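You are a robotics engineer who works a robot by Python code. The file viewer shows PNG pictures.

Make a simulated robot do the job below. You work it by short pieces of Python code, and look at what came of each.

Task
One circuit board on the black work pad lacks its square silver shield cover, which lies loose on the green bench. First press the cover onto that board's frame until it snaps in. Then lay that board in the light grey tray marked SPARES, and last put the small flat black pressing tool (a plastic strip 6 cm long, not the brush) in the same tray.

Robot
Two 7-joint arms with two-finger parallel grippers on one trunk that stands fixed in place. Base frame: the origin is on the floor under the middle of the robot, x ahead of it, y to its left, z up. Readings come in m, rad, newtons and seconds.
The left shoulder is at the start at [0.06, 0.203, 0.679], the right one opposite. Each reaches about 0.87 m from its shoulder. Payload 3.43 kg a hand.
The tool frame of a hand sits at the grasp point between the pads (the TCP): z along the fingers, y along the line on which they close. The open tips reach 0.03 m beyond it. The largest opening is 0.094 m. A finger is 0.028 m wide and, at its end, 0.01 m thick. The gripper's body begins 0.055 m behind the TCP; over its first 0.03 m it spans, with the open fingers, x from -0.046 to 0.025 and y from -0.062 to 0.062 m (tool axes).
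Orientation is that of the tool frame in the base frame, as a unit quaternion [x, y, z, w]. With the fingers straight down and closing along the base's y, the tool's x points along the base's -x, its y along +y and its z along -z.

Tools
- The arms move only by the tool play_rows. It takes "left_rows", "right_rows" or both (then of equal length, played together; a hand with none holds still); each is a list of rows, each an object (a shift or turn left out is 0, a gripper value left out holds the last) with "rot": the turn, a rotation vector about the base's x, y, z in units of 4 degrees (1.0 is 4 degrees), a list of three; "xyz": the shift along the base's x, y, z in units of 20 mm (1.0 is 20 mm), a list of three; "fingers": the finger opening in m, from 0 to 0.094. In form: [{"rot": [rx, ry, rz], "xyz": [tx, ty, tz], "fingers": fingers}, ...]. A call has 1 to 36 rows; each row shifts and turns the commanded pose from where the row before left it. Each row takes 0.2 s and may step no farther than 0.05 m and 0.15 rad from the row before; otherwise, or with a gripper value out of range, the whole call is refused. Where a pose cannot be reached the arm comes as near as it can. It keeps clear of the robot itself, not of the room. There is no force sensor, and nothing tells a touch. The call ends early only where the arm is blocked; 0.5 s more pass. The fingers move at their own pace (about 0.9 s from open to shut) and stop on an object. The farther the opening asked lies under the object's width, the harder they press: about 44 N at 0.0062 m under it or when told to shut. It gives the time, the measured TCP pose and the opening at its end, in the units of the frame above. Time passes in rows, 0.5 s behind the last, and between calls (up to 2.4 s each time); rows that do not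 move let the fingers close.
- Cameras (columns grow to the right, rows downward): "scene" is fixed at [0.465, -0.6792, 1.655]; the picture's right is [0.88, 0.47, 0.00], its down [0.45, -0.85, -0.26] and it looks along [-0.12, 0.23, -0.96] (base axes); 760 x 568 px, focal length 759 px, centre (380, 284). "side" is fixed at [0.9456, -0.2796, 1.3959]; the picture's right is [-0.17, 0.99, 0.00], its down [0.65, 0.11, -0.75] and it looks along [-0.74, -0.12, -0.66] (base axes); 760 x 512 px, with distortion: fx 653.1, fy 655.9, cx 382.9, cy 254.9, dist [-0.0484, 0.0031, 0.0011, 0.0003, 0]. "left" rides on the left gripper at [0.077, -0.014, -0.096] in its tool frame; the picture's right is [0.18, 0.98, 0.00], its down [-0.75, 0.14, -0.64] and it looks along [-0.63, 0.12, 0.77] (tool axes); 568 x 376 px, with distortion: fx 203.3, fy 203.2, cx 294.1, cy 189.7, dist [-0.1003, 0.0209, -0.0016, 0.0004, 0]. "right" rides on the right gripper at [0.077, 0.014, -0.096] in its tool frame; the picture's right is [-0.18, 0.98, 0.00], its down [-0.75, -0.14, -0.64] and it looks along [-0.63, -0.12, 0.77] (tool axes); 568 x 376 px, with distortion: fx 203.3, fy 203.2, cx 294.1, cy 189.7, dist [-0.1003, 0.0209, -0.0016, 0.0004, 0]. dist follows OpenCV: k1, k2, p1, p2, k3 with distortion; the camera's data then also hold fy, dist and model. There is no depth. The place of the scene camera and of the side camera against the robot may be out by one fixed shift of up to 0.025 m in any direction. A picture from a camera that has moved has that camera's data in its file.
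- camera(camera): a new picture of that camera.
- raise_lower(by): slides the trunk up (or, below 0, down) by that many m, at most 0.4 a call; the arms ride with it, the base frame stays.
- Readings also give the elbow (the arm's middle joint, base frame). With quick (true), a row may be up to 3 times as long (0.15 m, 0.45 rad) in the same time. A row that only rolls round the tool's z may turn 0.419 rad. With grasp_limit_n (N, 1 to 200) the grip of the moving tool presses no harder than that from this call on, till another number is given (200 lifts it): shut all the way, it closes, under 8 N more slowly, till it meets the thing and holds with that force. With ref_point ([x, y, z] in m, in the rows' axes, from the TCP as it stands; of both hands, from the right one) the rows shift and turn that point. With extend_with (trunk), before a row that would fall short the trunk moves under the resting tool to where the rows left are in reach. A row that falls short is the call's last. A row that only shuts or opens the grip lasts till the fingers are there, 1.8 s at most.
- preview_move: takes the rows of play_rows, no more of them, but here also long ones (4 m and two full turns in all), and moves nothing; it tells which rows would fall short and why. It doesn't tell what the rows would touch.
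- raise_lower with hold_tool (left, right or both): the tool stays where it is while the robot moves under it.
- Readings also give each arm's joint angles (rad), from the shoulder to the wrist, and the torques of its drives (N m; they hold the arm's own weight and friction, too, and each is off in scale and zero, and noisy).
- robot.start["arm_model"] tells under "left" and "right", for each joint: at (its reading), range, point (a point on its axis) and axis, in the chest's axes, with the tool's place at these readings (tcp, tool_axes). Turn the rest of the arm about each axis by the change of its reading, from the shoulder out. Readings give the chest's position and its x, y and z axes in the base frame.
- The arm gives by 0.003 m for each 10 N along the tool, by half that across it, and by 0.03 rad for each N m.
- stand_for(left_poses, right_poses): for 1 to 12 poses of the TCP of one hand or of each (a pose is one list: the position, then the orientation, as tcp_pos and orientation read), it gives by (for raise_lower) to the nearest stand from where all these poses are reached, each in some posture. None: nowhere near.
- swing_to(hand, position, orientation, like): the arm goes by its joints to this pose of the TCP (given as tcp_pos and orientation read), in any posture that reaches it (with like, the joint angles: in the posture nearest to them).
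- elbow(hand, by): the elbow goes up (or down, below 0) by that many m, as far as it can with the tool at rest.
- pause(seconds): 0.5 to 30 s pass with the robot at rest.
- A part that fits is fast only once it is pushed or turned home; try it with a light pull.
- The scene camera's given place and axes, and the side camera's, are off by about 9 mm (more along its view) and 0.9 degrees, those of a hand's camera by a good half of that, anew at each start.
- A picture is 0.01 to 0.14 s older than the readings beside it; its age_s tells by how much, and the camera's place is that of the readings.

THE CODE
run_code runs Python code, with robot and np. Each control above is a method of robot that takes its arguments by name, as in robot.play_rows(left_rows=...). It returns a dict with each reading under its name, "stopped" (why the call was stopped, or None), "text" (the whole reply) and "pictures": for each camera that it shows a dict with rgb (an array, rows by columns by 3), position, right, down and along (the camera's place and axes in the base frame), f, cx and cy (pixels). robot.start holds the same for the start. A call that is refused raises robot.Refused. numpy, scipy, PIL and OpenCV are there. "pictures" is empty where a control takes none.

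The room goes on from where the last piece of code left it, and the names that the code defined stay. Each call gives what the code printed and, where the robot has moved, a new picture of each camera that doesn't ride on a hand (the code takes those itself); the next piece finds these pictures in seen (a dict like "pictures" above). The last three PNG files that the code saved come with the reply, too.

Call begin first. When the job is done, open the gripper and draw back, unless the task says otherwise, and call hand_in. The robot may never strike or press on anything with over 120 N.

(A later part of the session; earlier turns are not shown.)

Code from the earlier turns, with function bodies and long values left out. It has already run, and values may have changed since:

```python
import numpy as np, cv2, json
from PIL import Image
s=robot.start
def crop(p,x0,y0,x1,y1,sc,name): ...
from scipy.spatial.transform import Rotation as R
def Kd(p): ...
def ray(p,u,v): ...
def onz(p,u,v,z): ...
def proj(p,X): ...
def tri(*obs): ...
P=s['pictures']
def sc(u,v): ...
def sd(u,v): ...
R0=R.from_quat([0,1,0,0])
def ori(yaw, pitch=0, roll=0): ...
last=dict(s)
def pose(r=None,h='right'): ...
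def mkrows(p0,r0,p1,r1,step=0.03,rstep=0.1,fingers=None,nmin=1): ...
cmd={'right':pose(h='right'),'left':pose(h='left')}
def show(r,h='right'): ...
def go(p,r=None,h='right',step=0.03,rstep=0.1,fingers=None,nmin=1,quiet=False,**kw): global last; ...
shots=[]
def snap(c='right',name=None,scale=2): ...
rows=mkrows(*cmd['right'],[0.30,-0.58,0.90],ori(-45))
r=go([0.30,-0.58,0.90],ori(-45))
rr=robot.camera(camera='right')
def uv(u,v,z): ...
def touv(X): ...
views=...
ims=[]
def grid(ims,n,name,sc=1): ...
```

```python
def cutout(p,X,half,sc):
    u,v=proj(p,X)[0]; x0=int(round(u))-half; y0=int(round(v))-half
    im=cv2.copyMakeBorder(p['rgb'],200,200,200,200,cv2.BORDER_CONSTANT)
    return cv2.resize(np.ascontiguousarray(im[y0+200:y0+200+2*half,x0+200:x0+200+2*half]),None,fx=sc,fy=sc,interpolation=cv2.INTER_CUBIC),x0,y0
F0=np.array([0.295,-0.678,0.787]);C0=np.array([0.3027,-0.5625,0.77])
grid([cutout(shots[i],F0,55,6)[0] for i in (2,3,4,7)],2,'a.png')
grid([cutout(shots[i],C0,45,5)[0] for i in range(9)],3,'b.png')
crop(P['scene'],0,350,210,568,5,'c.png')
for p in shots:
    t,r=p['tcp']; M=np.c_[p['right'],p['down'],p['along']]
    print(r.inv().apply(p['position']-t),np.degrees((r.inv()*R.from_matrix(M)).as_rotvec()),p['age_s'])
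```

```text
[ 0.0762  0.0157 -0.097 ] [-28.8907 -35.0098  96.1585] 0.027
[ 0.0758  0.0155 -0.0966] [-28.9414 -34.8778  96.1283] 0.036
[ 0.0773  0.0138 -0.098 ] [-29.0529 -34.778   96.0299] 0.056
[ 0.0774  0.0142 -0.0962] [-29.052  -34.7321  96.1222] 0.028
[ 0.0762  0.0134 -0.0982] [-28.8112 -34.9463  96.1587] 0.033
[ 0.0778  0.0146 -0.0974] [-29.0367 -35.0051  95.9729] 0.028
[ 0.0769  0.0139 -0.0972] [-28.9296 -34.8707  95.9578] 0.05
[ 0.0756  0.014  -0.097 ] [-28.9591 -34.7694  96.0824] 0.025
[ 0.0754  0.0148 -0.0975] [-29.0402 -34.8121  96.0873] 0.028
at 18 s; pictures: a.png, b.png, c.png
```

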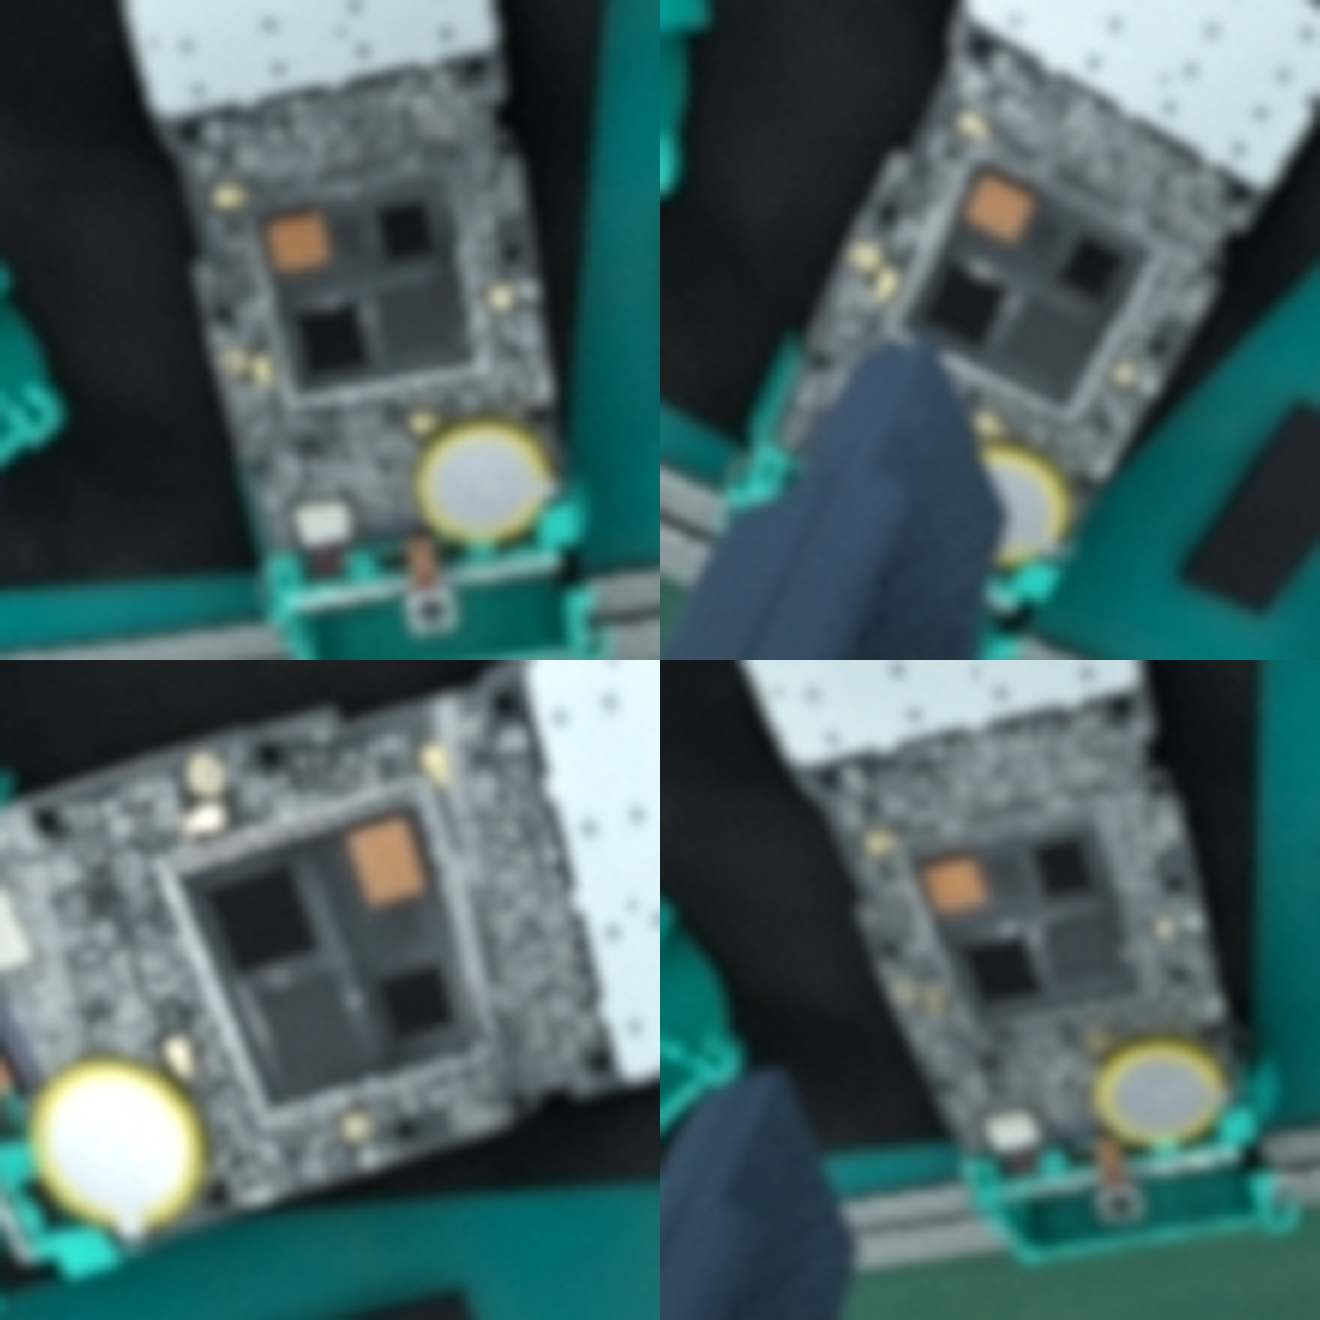

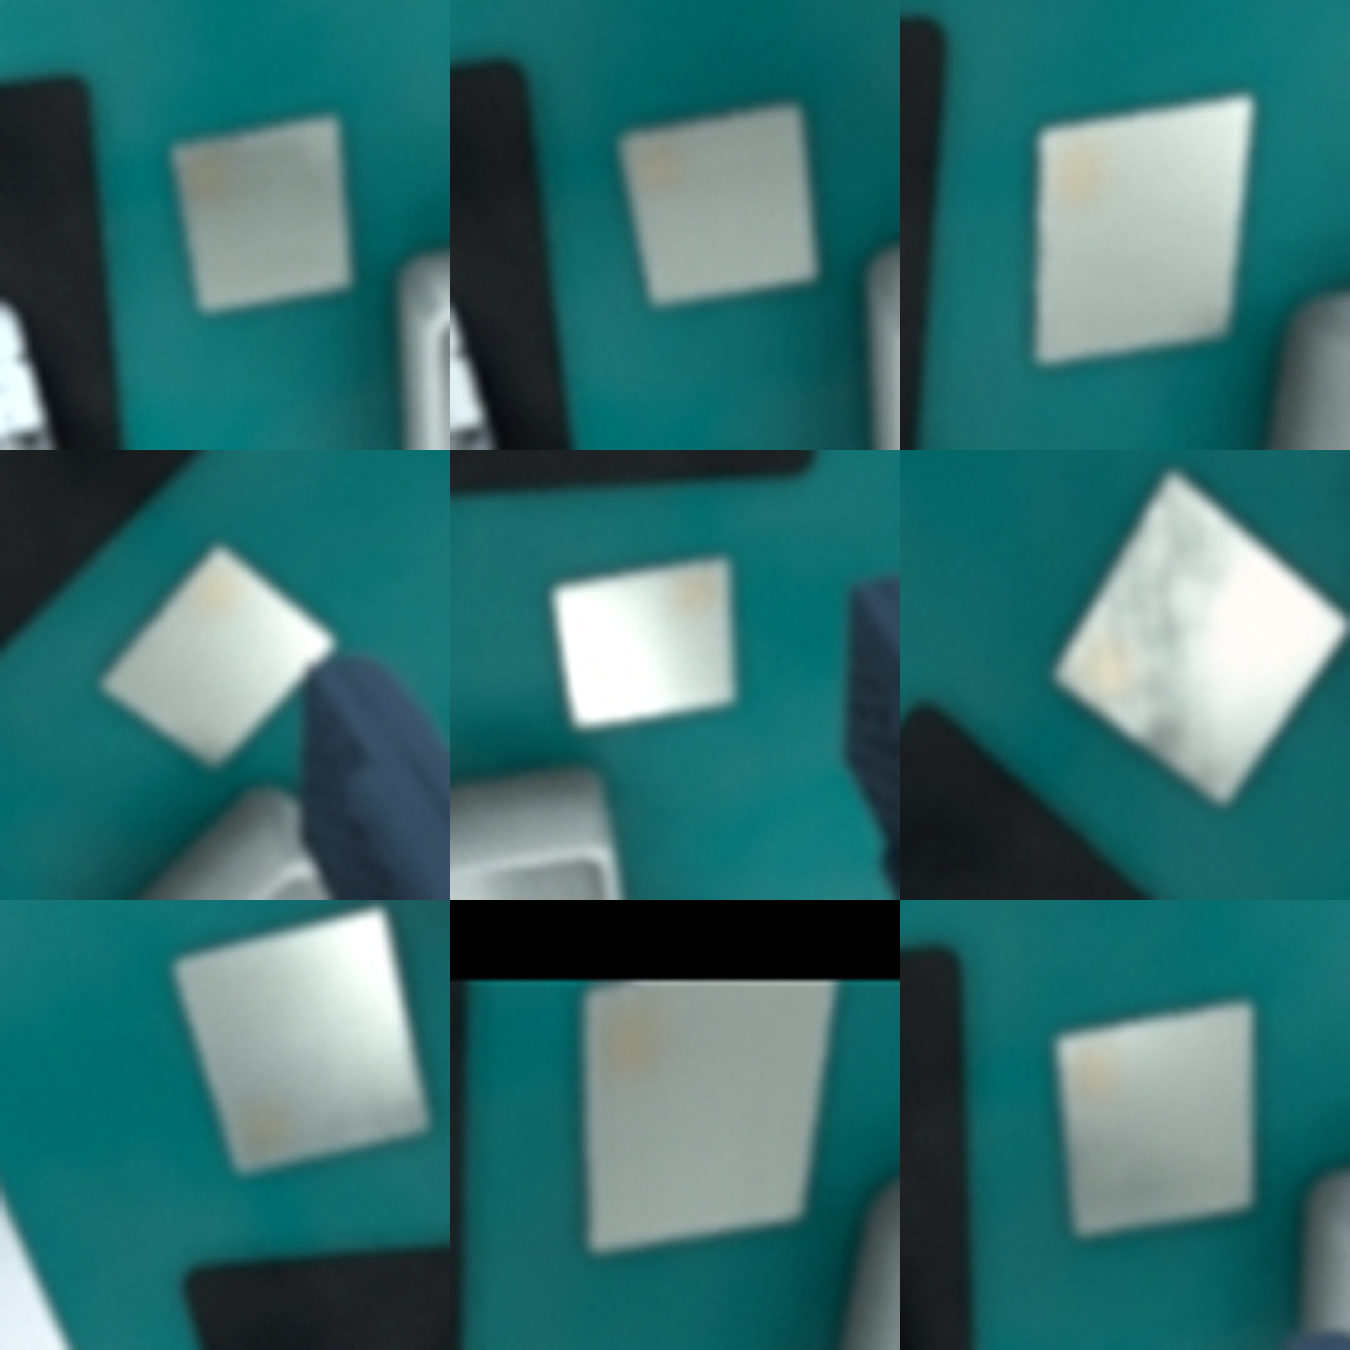

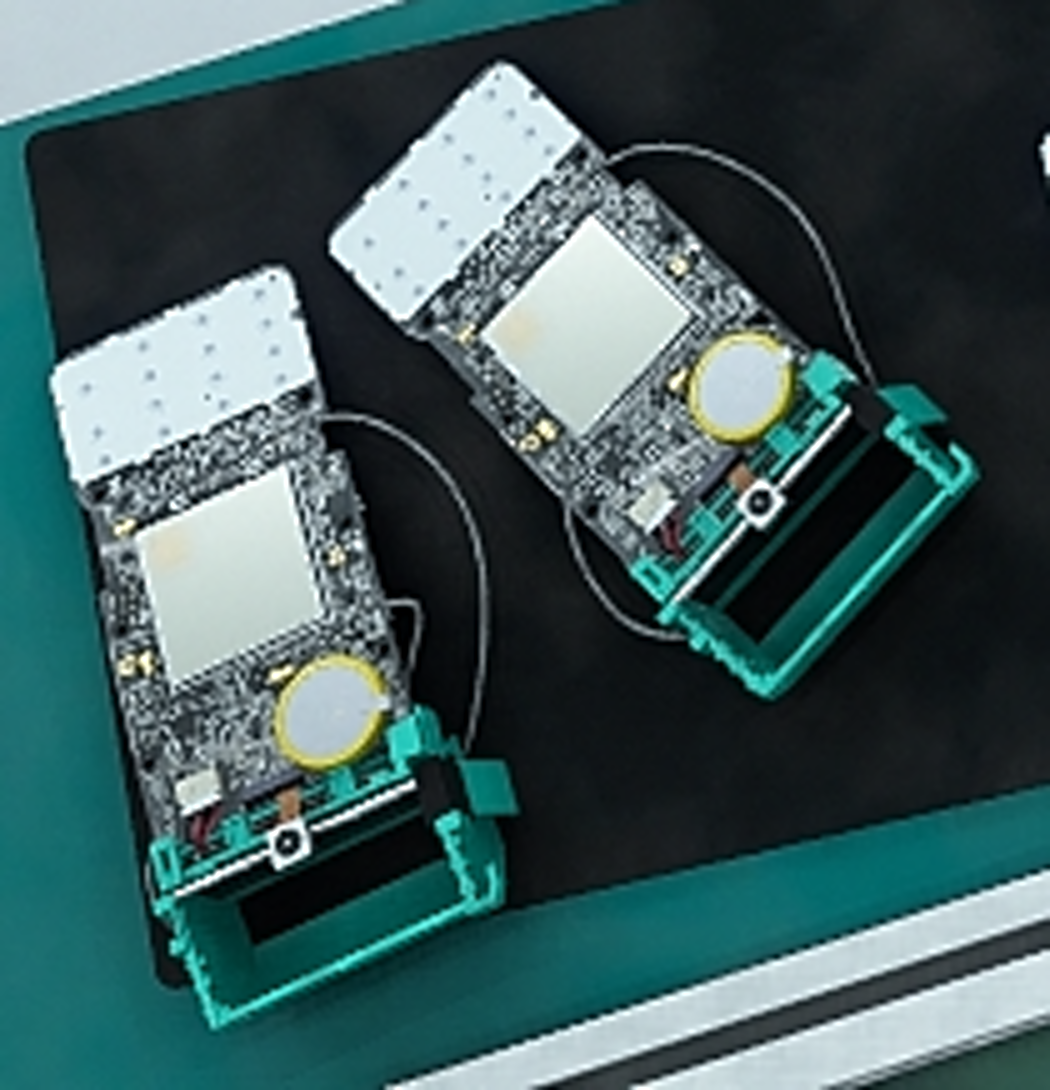

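```python
from scipy.ndimage import map_coordinates, gaussian_filter
from scipy.optimize import least_squares
def und(p,pts):
    K,d=Kd(p); return cv2.undistortPointsIter(np.asarray(pts,float).reshape(-1,1,2),K,d,None,None,(3,100,1e-10))[:,0]
def dis(p,xy):
    K,d=Kd(p); xy=np.atleast_2d(xy); return cv2.projectPoints(np.c_[xy,np.ones(len(xy))],np.zeros(3),np.zeros(3),K,d)[0][:,0]
def edgepts(p,img,a,b,sign,w=4,n=14,t0=0.15,t1=0.85):
    # a,b pixel ends; sign: gradient sign along left normal
    A,B=und(p,[a,b]); ts=np.linspace(t0,t1,n)
    pts=dis(p,A+ts[:,None]*(B-A)); d=np.array(b,float)-a; d/=np.linalg.norm(d); nn=np.array([-d[1],d[0]])
    ss=np.arange(-w,w+.01,0.1); out=[]
    for q in pts:
        xs=q+ss[:,None]*nn
        if xs.min()<0 or xs[:,1].max()>img.shape[0]-1: continue
        pr=map_coordinates(img,[xs[:,1],xs[:,0]],order=3,mode='nearest',prefilter=False)
        g=np.gradient(pr)*sign; k=np.argmax(g); gg=np.clip(g-0.5*g[k],0,None)
        gg[np.abs(ss-ss[k])>2.5]=0
        if g[k]<=0: continue
        out.append(q+nn*(gg@ss/gg.sum()))
    return np.array(out)
def fitline(xy):
    keep=np.ones(len(xy),bool)
    for it in range(3):
        c=xy[keep].mean(0); v=np.linalg.svd(xy[keep]-c)[2][1]; e=np.abs((xy-c)@v)
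        keep=e<=max(2.5*np.median(e),0.0006)
    return np.r_[v,-v@c]
def quad(p,init,chan=lambda im:im[...,0],sign=1,w=4,it=3):
    img=chan(p['rgb'].astype(float)); q=np.array(init,float)
    for _ in range(it):
        L=[];c=q.mean(0)
        for i in range(4):
            a,b=q[i],q[(i+1)%4]; d=b-a; nn=np.array([-d[1],d[0]]); sg=sign*np.sign(nn@(c-a))
            L.append(fitline(und(p,edgepts(p,img,a,b,sg,w))))
        X=np.array([np.cross(L[i-1],L[i]) for i in range(4)]); q=dis(p,X[:,:2]/X[:,2:]); w=3
    return q
init={0:[(172,150),(338,114),(353,287),(202,315)],1:[(620,135),(800,102),(818,278),(652,307)],2:[(1040,130),(1253,95),(1228,335),(1036,367)],
3:[(219,544),(337,642),(215,768),(100,684)],4:[(730,557),(736,703),(576,731),(552,587)],5:[(1054,677),(1174,468),(1350,624),(1225,808)],6:[(240,1176),(175,963),(384,906),(430,1130)],8:[(1057,1038),(1253,1001),(1254,1207),(1075,1238)]}
obs={}
for i,q in init.items():
    _,x0,y0=cutout(shots[i],C0,45,5)
    q=(np.array(q)-[450*(i%3),450*(i//3)]+.5)/5-.5+[x0,y0]
    qq=quad(shots[i],q); print(i,np.round(qq-q,1).ravel())
    for k in range(4): obs[(i,'c%d'%k)]=qq[k]
for k in range(4):
    X,e=tri(*[(shots[i],*obs[(i,'c%d'%k)]) for i in init]); print(touv(X),e)
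# TCP as implied by camera data vs command
cm=[([0.30,-0.58,0.90],ori(-45))]+[views[i] for i in (0,1,3,4,5,6,8,9)]
for p,(cp,cr) in zip(shots,cm):
    print(cr.inv().apply(p['position']-cp),np.degrees((cr.inv()*R.from_matrix(np.c_[p['right'],p['down'],p['along']])).as_rotvec()))
```

```text
0 [-0.5 -0.8 -0.2 -0.1 -0.2 -0.1 -0.3 -0.3]
1 [-0.7  0.1  0.  -0.2 -0.1  0.2 -0.1 -0.1]
2 [-0.1 -0.1  0.1 -0.2 -0.1  0.  -0.2 -0.4]
3 [-0.2 -0.2 -0.1 -0.2  0.2  0.2 -0.6  0.3]
4 [-0.4 -0.4 -0.3 -0.1 -0.6 -0.5  0.   0.2]
5 [-0.6 -0.  -0.5  0.2  0.1 -0.  -0.2 -0.2]
6 [-0.6 -0.  -1.  -0.5 -0.2  0.4 -0.1 -0. ]
8 [-0.4 -0.2 -0.3 -0.3 -0.3  0.2 -0.2 -0.2]
[-0.1939  0.5988  0.7425] [0.0005, 0.0016, 0.004, 0.0034, 0.005, 0.0025, 0.0046, 0.0016]
[-0.155   0.5988  0.7422] [0.0006, 0.0015, 0.0038, 0.0034, 0.0047, 0.0027, 0.0044, 0.0015]
[-0.155   0.6396  0.7428] [0.0005, 0.0016, 0.0038, 0.0035, 0.0043, 0.0023, 0.0049, 0.0013]
[-0.1936  0.6397  0.7422] [0.0006, 0.0017, 0.0036, 0.0034, 0.0044, 0.0023, 0.0045, 0.001]
[ 0.0766  0.0142 -0.0964] [-28.8707 -35.101   96.0378]
[ 0.078   0.0145 -0.096 ] [-28.9212 -34.969   96.0076]
[ 0.0768  0.013  -0.0994] [-29.0706 -34.7513  95.9565]
[ 0.0767  0.0152 -0.0965] [-29.2202 -34.913   95.8247]
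[ 0.0752  0.0148 -0.0977] [-28.9918 -34.9953  96.1315]
[ 0.0796  0.0159 -0.0985] [-28.7544 -35.1987  96.0463]
[ 0.0784  0.0147 -0.0977] [-28.5707 -35.259   96.1391]
[ 0.0775  0.015  -0.098 ] [-29.0135 -34.9193  95.9011]
[ 0.0774  0.0156 -0.0981] [-28.9995 -34.8732  96.2555]
at 18 s; pictures: none, as the robot has not moved
```

```python
Tn=np.array([0.077,0.014,-0.096])
Rn=R.from_rotvec(np.radians([-28.97,-34.88,96.09]))
def camM(p): return R.from_matrix(np.c_[p['right'],p['down'],p['along']])
for p,c_ in zip(shots,cm): p['cmd']=(np.array(c_[0],float),c_[1])
def toolpose(p,src):
    if src=='cam':
        r=camM(p)*Rn.inv(); return p['position']-r.apply(Tn),r
    if src=='avg':
        a=toolpose(p,'cam');b=p['tcp']; return (a[0]+b[0])/2,R.concatenate([a[1],b[1]]).mean()
    return p[src]
def mkcam(p,ex,src='cam',dp=None):
    t,r=toolpose(p,src)
    if dp is not None: t=t+dp[:3]; r=R.from_rotvec(dp[3:])*r
    M=(r*R.from_rotvec(ex[3:])*Rn).as_matrix(); q=dict(p)
    q.update(position=t+r.apply(Tn+ex[:3]),right=M[:,0],down=M[:,1],along=M[:,2]); return q
names=sorted({k[1] for k in obs})
def ba(src):
    X0=np.array([tri(*[(shots[i],*obs[(i,n)]) for (i,m) in obs if m==n])[0] for n in names])
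    def f(x):
        ex=x[:6];X=x[6:].reshape(-1,3);out=[]
        cams={i:mkcam(shots[i],ex,src) for i in {k[0] for k in obs}}
        for (i,n),q in obs.items(): out+=list(proj(cams[i],X[names.index(n)])[0]-q)
        return np.r_[out,ex[:3]/0.005*.3,ex[3:]/0.01*.3]
    so=least_squares(f,np.r_[np.zeros(6),X0.ravel()],x_scale=0.001)
    print(src,'rms',np.sqrt(np.mean(so.fun[:-6]**2)),'ex',so.x[:3]*1000,np.degrees(so.x[3:6]));print(touv(so.x[6:].reshape(-1,3)))
    return so
for src in('cam','tcp','cmd','avg'): so=ba(src)
```

```text
cam rms 0.3596907957501323 ex [-2.7069 -4.3985  3.0402] [-0.0909 -0.3578  0.4165]
[[-0.1978  0.6013  0.7504]
 [-0.1608  0.6016  0.7502]
 [-0.1612  0.6404  0.751 ]
 [-0.1979  0.6403  0.7503]]
tcp rms 0.33097062425445667 ex [-6.939  -5.8996 -0.6378] [-0.0407  0.677  -0.8879]
[[-0.1995  0.6006  0.7528]
 [-0.1625  0.6     0.752 ]
 [-0.1621  0.6388  0.7523]
 [-0.1988  0.6394  0.7523]]
cmd rms 0.6701246044761018 ex [ 1.8311  2.8536 -0.    ] [ 1.5051 -1.688   1.7818]
[[-0.1986  0.6027  0.7532]
 [-0.1617  0.6038  0.7523]
 [-0.1629  0.6425  0.7539]
 [-0.1995  0.6416  0.7538]]
avg rms 0.22587973098291497 ex [-4.8415 -5.1269  1.8467] [-0.058   0.1614 -0.2309]
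[[-0.1987  0.601   0.751 ]
 [-0.1617  0.6008  0.7505]
 [-0.1616  0.6396  0.7511]
 [-0.1984  0.6398  0.7507]]
at 18 s; pictures: none, as the robot has not moved
```

```python
ex=so.x[:6].copy()
def snap(c='right',name=None,scale=2):
    r=robot.camera(camera=c); p=r['pictures'][c]
    p['tcp']=pose(last,'left' if c=='left' else 'right'); p['cam']=c; p['cmd']=cmd['left' if c=='left' else 'right']; p['last']={k:v for k,v in last.items() if k not in('pictures','text')}
    shots.append(p)
    if name: Image.fromarray(cv2.resize(p['rgb'],None,fx=scale,fy=scale,interpolation=cv2.INTER_CUBIC)).save(name)
    return p
def tour(views,**kw):
    ims=[]
    for p_,r_ in views:
        pr=robot.preview_move(right_rows=mkrows(*cmd['right'],p_,r_,rstep=0.14))['text']
        if 'every row' not in pr: print(pr); continue
        go(p_,r_,rstep=0.14,**kw); ims.append(snap()['rgb'])
    return ims
views=[(uv(-0.25,0.66,0.845),ori(-45)),
       (uv(-0.27,0.69,0.845),ori(-45,-10)),
       (uv(-0.27,0.74,0.845),ori(-45,-30)),
       (uv(-0.33,0.73,0.845),ori(-60,-30)),
       (uv(-0.38,0.68,0.845),ori(-45,-12)),
       (uv(-0.38,0.67,0.845),ori(-135,0,10)),
       (uv(-0.29,0.68,0.845),ori(-135,0,5)),
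       (uv(-0.25,0.66,0.845),ori(-90,-3)),
       (uv(-0.24,0.68,0.845),ori(0,-8)),
       (uv(-0.24,0.675,0.845),ori(45,-5)),
       (uv(-0.34,0.67,0.845),ori(45,-5,-10)),
       (uv(-0.26,0.66,0.845),ori(120)),
       ]
n0=len(shots);ims=tour(views);print(n0,len(shots));grid(ims,3,'a.png')
```

```text
t 18.6 pos [ 0.2899 -0.6434  0.8454] err_mm [-0.   0.1  0.4] rerr [ 0.11 -0.04 -0.18] gap 0.0938 stop None tq [-0.82, -16.54, 2.23, -5.91, 0.05, -0.01, -0.03]
t 19.4 pos [ 0.2959 -0.6772  0.847 ] err_mm [-1.1  1.6  2. ] rerr [-0.03  0.07 -0.21] gap 0.0938 stop None tq [-1.62, -16.32, 2.16, -6.26, 0.01, -0.24, 0.06]
t 20.5 pos [ 0.3312 -0.712   0.8461] err_mm [-1.1  2.2  1.1] rerr [-0.09  0.04 -0.08] gap 0.0938 stop None tq [-0.95, -15.18, 1.94, -7.04, 0.23, -0.6, 0.0]
t 21.6 pos [ 0.2808 -0.7491  0.8474] err_mm [-2.   0.4  2.4] rerr [-0.03  0.02 -0.15] gap 0.0938 stop None tq [-0.62, -16.25, 1.76, -7.02, 0.05, -0.67, -0.03]
t 22.6 pos [ 0.2081 -0.7496  0.8472] err_mm [-4.  -0.1  2.2] rerr [-0.12 -0.25  0.19] gap 0.0938 stop None tq [-1.08, -17.56, 1.36, -6.74, 0.08, -0.12, 0.08]
right hand would fall short: row 7, 8, 9, 10, 11, 12 (row 7: joint 6 at its end (1 is at the shoulder); short by 0.001 m and 0.052 rad; no clear posture reaches the last pose from here; it does with the tool turned by [-0.367, -0.367, 0.0] rad about the base axes; with extend_with the robot looks for a place from which the rows are in reach)
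t 25.4 pos [ 0.2742 -0.6846  0.8465] err_mm [-1.6  1.3  1.5] rerr [-0.14  0.24 -0.13] gap 0.0938 stop None tq [-1.36, -18.32, 1.45, -5.7, 0.06, 0.09, -0.03]
t 27.0 pos [ 0.2879 -0.6401  0.8462] err_mm [-2.   3.4  1.2] rerr [ 0.25 -0.   -0.16] gap 0.0938 stop None tq [-1.8, -15.04, 1.84, -6.77, -0.09, 0.09, -0.02]
t 29.9 pos [ 0.3105 -0.648   0.8457] err_mm [-0.6  2.5  0.7] rerr [-0.01 -0.26  0.11] gap 0.0938 stop None tq [-1.86, -15.48, 2.15, -6.55, 0.04, 0.02, 0.06]
t 31.5 pos [ 0.3076 -0.6441  0.8453] err_mm [0.  2.9 0.3] rerr [ 0.36 -0.19  0.23] gap 0.0938 stop None tq [-1.87, -16.81, 2.39, -6.21, 0.01, 0.11, 0.01]
right hand would fall short: row 3, 4 (row 3: joint 6 at its end (1 is at the shoulder); short by 0.025 m and 0.052 rad; no clear posture reaches the last pose from here; it does with the tool turned by [-0.367, -0.367, -0.052] rad about the base axes; with extend_with the robot looks for a place from which the rows are in reach)
t 34.0 pos [ 0.2833 -0.651   0.8448] err_mm [ 0.5 -0.5 -0.2] rerr [ 0.11  0.2  -0.  ] gap 0.0938 stop None tq [-0.75, -16.82, 2.03, -6.25, 0.05, 0.01, -0.03]
9 19
at 34 s; pictures: scene, side, a.png
```

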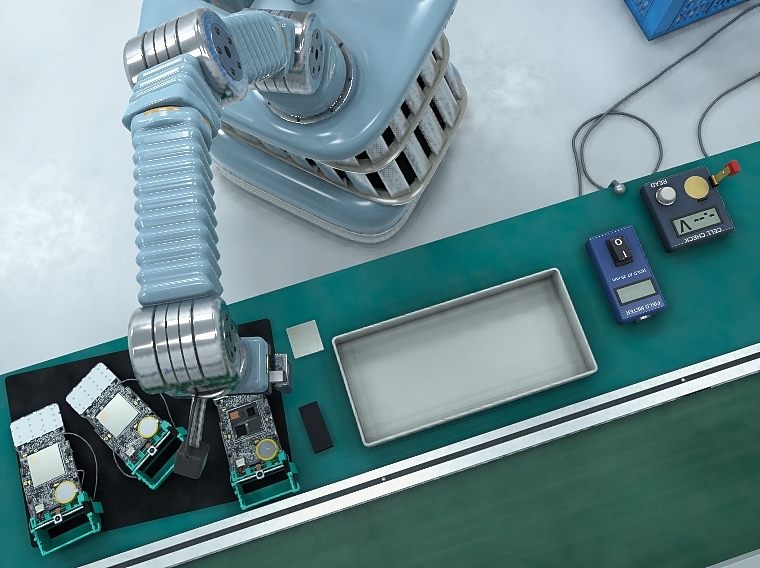

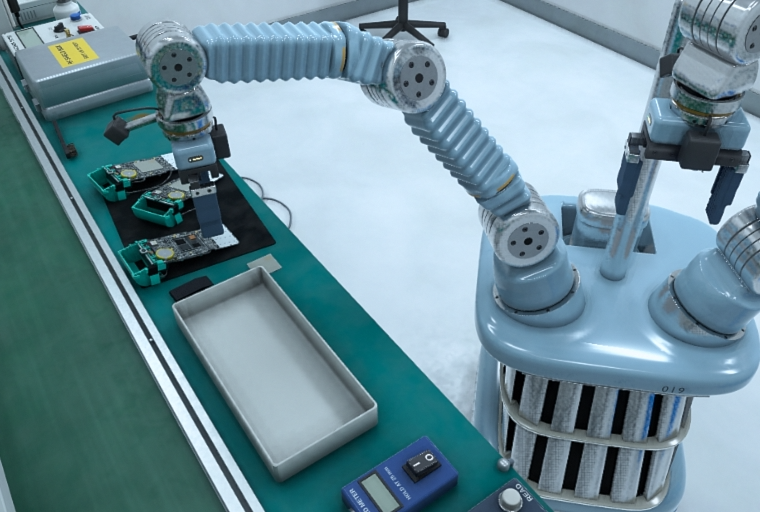

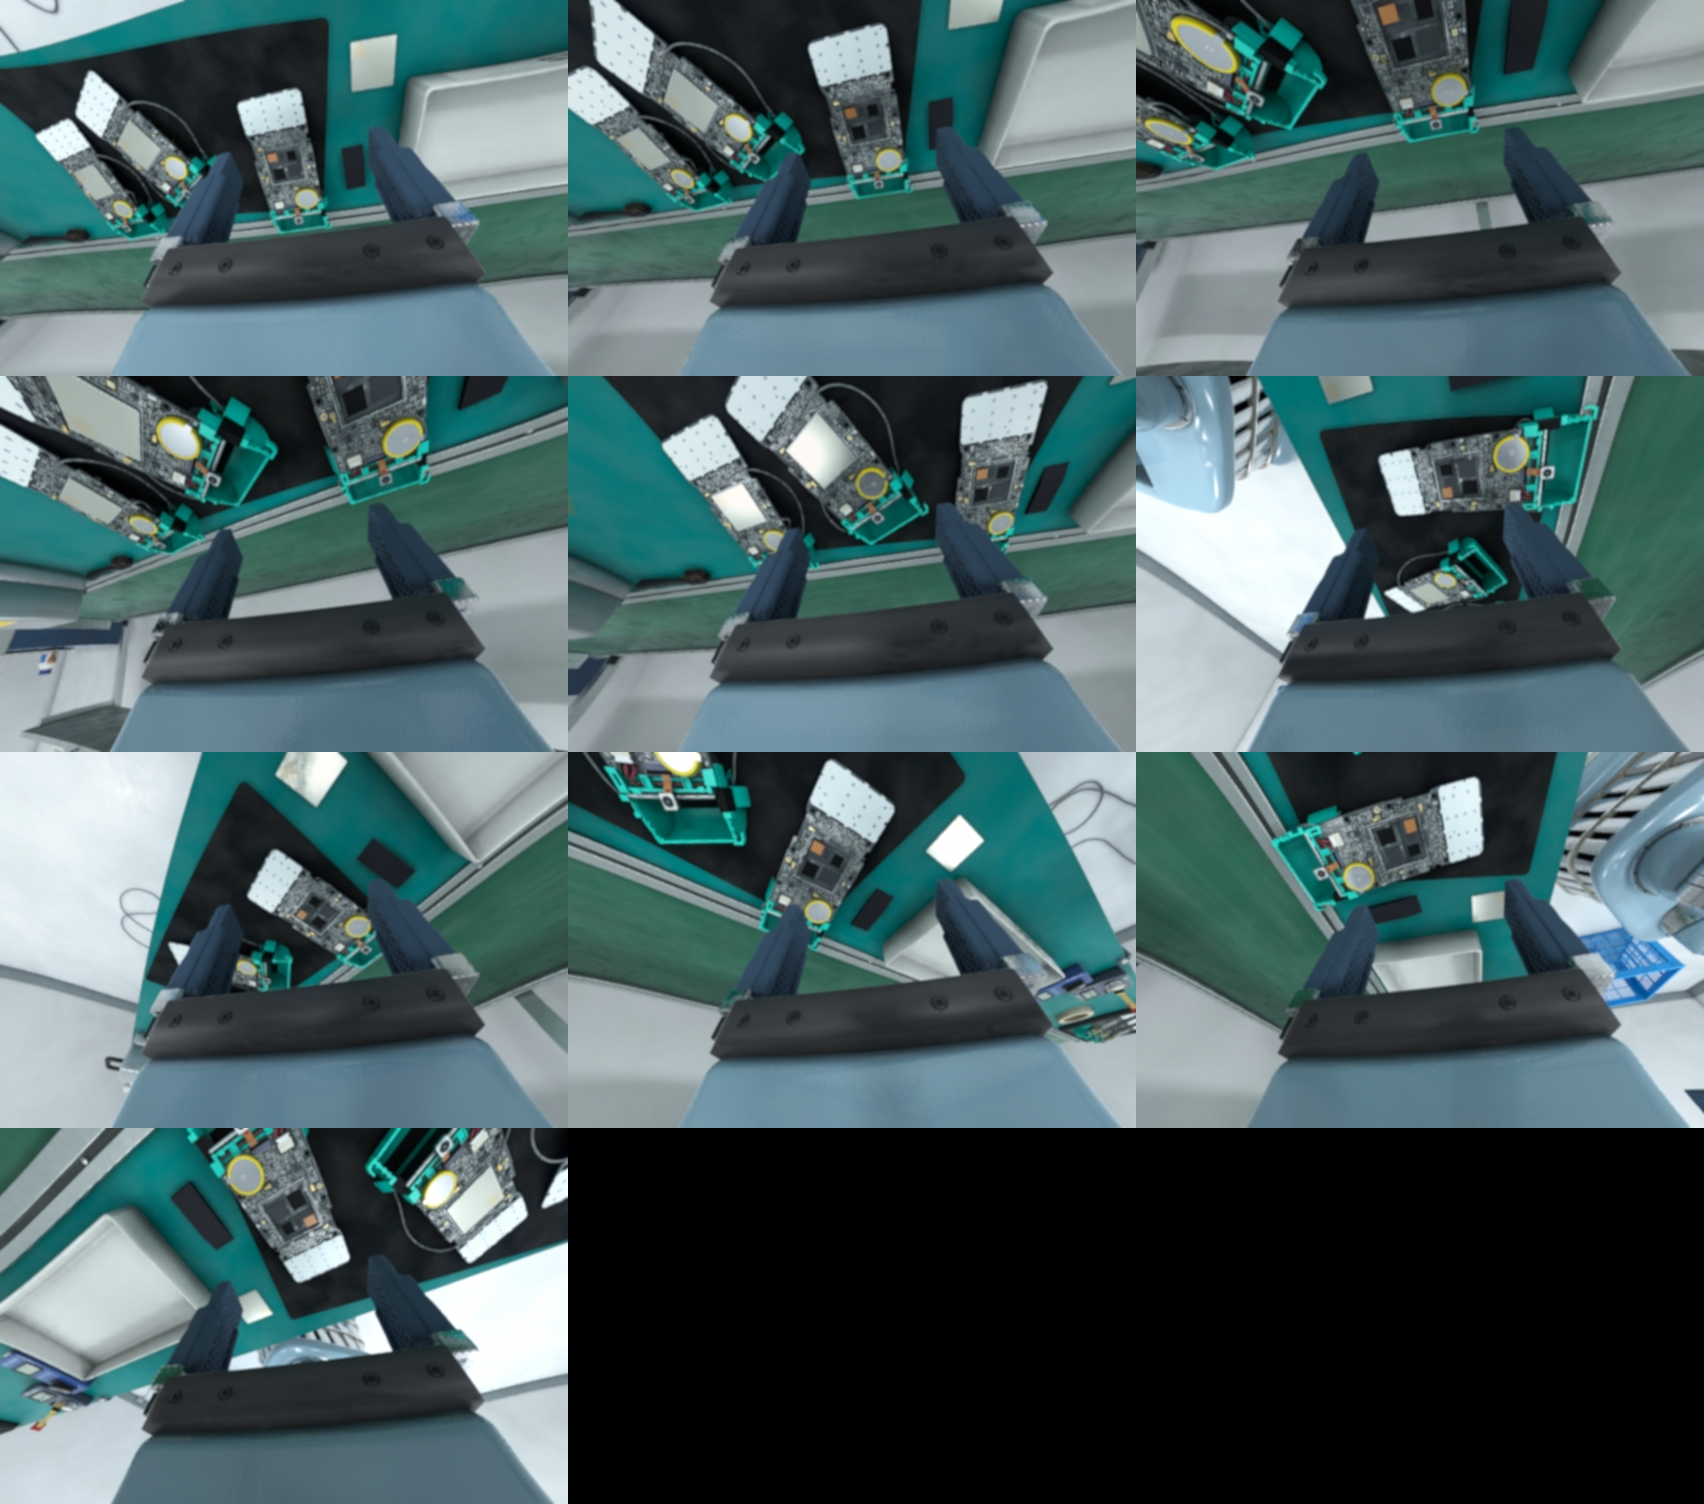

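```python
cams=[mkcam(p,ex,'avg') for p in shots]
def px(i,k,u,v):
    _,x0,y0=cutout(shots[i],F0,55,6); return (cams[i],(u-660*(k%2)+.5)/6-.5+x0,(v-660*(k//2)+.5)/6-.5+y0)
fe={'orange':[(298,243),(1000,207),(387,860),(955,885)],'chip1':[(404,231),(1092,265),(415,1001),(1060,867)],'chip2':[(334,342),(963,305),(258,915),(1001,968)],
'gold':[(501,297),(1124,374),(356,1127),(1164,928)],'gold2':[(229,196),(972,126),(435,763),(878,843)],'coin':[(483,483),None,(117,1143),(1158,1092)],'dot1':[(363,51),(1168,106),(648,922),(1002,688)],'dot2':[(280,69),(1094,64),(590,828),(915,713)],'dot3':[(447,34),(1245,146),(636,1028),None],'gold3':[(421,422),(988,423),(178,1055),(1097,1040)]}
FE={}
for n,l in fe.items():
    X,e=tri(*[px(i,k,*q) for k,(i,q) in enumerate(zip((2,3,4,7),l)) if q]); FE[n]=X; print(n,touv(X),e)
```

```text
orange [-0.2796  0.6833  0.7681] [0.0004, 0.0004, 0.0004, 0.0003]
chip1 [-0.2612  0.6849  0.7667] [0.0004, 0.0006, 0.0009, 0.0004]
chip2 [-0.2769  0.7036  0.7687] [0.0002, 0.0003, 0.0004, 0.0004]
gold [-0.246   0.6987  0.7707] [0.0004, 0.0004, 0.0007, 0.0003]
gold2 [-0.2898  0.6736  0.7661] [0.0005, 0.0002, 0.0005, 0.0002]
coin [-0.2534  0.7327  0.7794] [0.0003, 0.0005, 0.0004]
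dot1 [-0.2637  0.6513  0.7666] [0.0012, 0.0012, 0.002, 0.0016]
dot2 [-0.2775  0.6552  0.7608] [0.0003, 0.0001, 0.0003, 0.0001]
dot3 [-0.2492  0.6544  0.7586] [0.0008, 0.0008, 0.0005]
gold3 [-0.2628  0.7199  0.7749] [0.0006, 0.0004, 0.0009, 0.0002]
at 34 s; pictures: none, as the robot has not moved
```

```python
# right-handed board frame: bx = across (about +u), by = toward white end (about -v), bz = normal up
def bframe(o_uv,yaw,tilt,roll=0):
    return uv(*o_uv), R.from_euler('z',45+yaw,degrees=True)*R.from_euler('x',-tilt,degrees=True)*R.from_euler('y',roll,degrees=True)
B=bframe((-0.2675,0.695,0.7685),-6,11)
def rect(p,B,xr=(-0.04,0.04),yr=(-0.07,0.08),res=0.00025,z=0,interp=cv2.INTER_CUBIC):
    xs=np.arange(xr[0],xr[1]-1e-9,res); ys=np.arange(yr[1],yr[0]+1e-9,-res)
    g=np.stack(np.meshgrid(xs,ys),-1).reshape(-1,2); X=B[0]+B[1].apply(np.c_[g,np.full(len(g),z)])
    m=fproj(p,X).reshape(len(ys),len(xs),2).astype(np.float32)
    return cv2.remap(p['rgb'],m[...,0],m[...,1],interp,borderMode=cv2.BORDER_CONSTANT)
def fproj(p,X):
    X=np.atleast_2d(X)-p['position']; z=X@p['along']; x=X@p['right']/z; y=X@p['down']/z
    k1,k2,p1,p2,k3=p.get('dist',np.zeros(5)); r2=x*x+y*y; k=1+k1*r2+k2*r2*r2
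    return np.c_[p['f']*(x*k+2*p1*x*y+p2*(r2+2*x*x))+p['cx'],p.get('fy',p['f'])*(y*k+p1*(r2+2*y*y)+2*p2*x*y)+p['cy']]
def lab(im,t):
    im=im.copy(); cv2.putText(im,str(t),(5,22),0,0.7,(255,0,0),2); return im
grid([lab(rect(c,B,res=0.0003),i) for i,c in enumerate(cams)],7,'a.png')
```

```text
at 34 s; pictures: a.png
```

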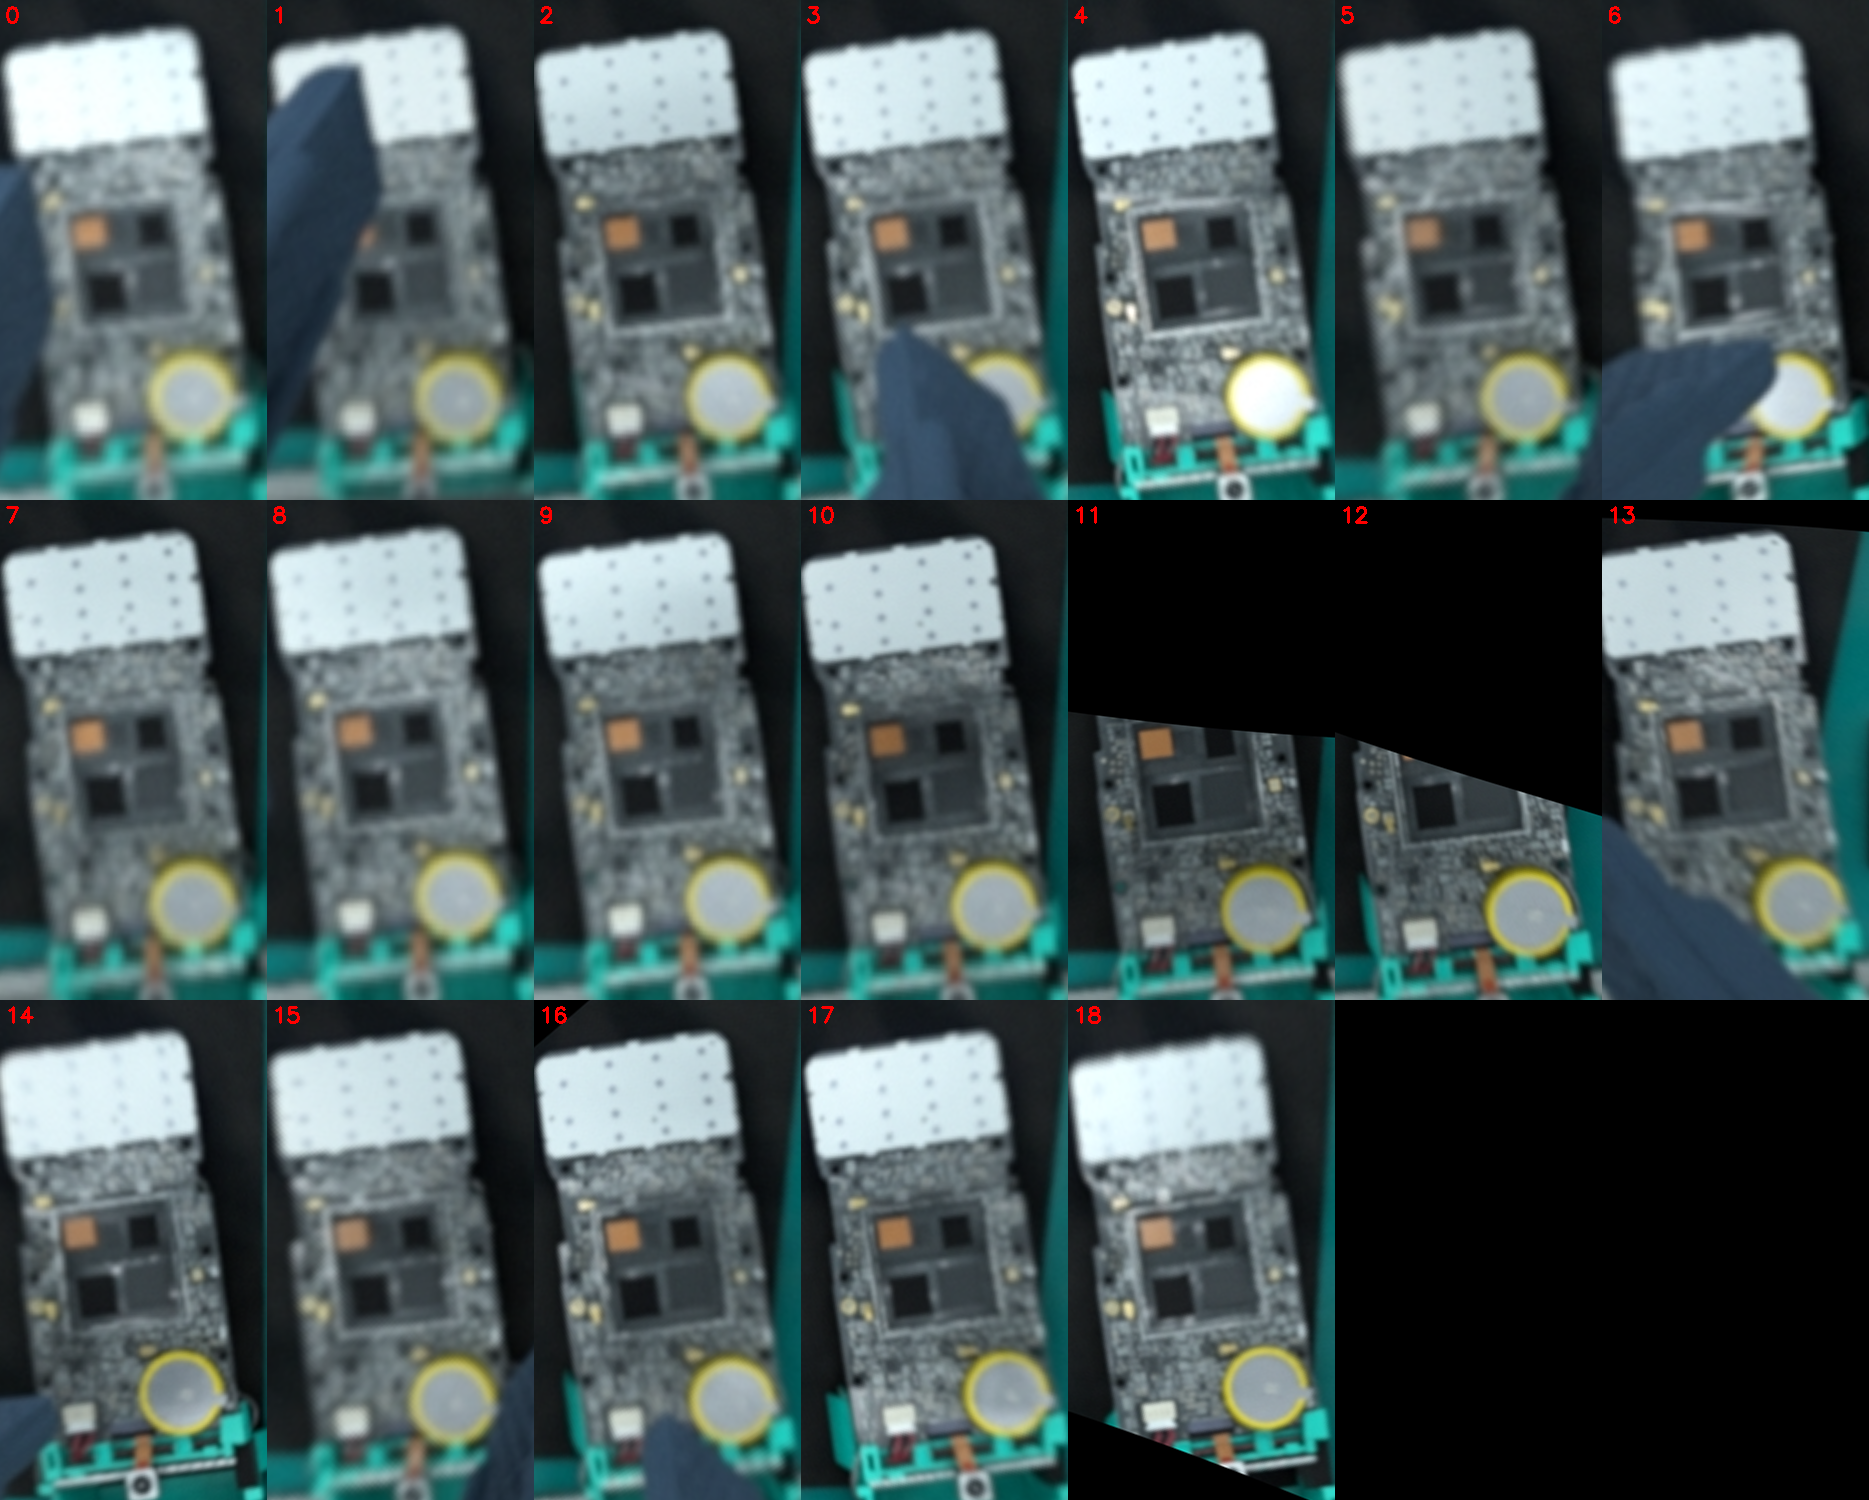

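```python
B=bframe((-0.2675,0.695,0.7685),1.5,11)
def ticks(im,xr,yr,res,st=0.01):
    im=im.copy()
    for x in np.arange(np.ceil(xr[0]/st-1e-6)*st,xr[1],st):
        c=int(round((x-xr[0])/res)); cv2.line(im,(c,0),(c,10),(255,0,0),1); cv2.putText(im,'%d'%round(x*1000),(c-8,24),0,0.4,(255,0,0),1)
        for y in np.arange(np.ceil(yr[0]/st-1e-6)*st,yr[1],st): cv2.circle(im,(c,int(round((yr[1]-y)/res))),1,(255,0,0),-1)
    for y in np.arange(np.ceil(yr[0]/st-1e-6)*st,yr[1],st):
        c=int(round((yr[1]-y)/res)); cv2.putText(im,'%d'%round(y*1000),(2,c+4),0,0.4,(255,0,0),1)
    return im
xr=(-.04,.04);yr=(-.07,.08)
grid([ticks(rect(cams[i],B,res=0.000125),xr,yr,0.000125) for i in (4,17,14)],3,'a.png')
```

```text
at 34 s; pictures: a.png
```

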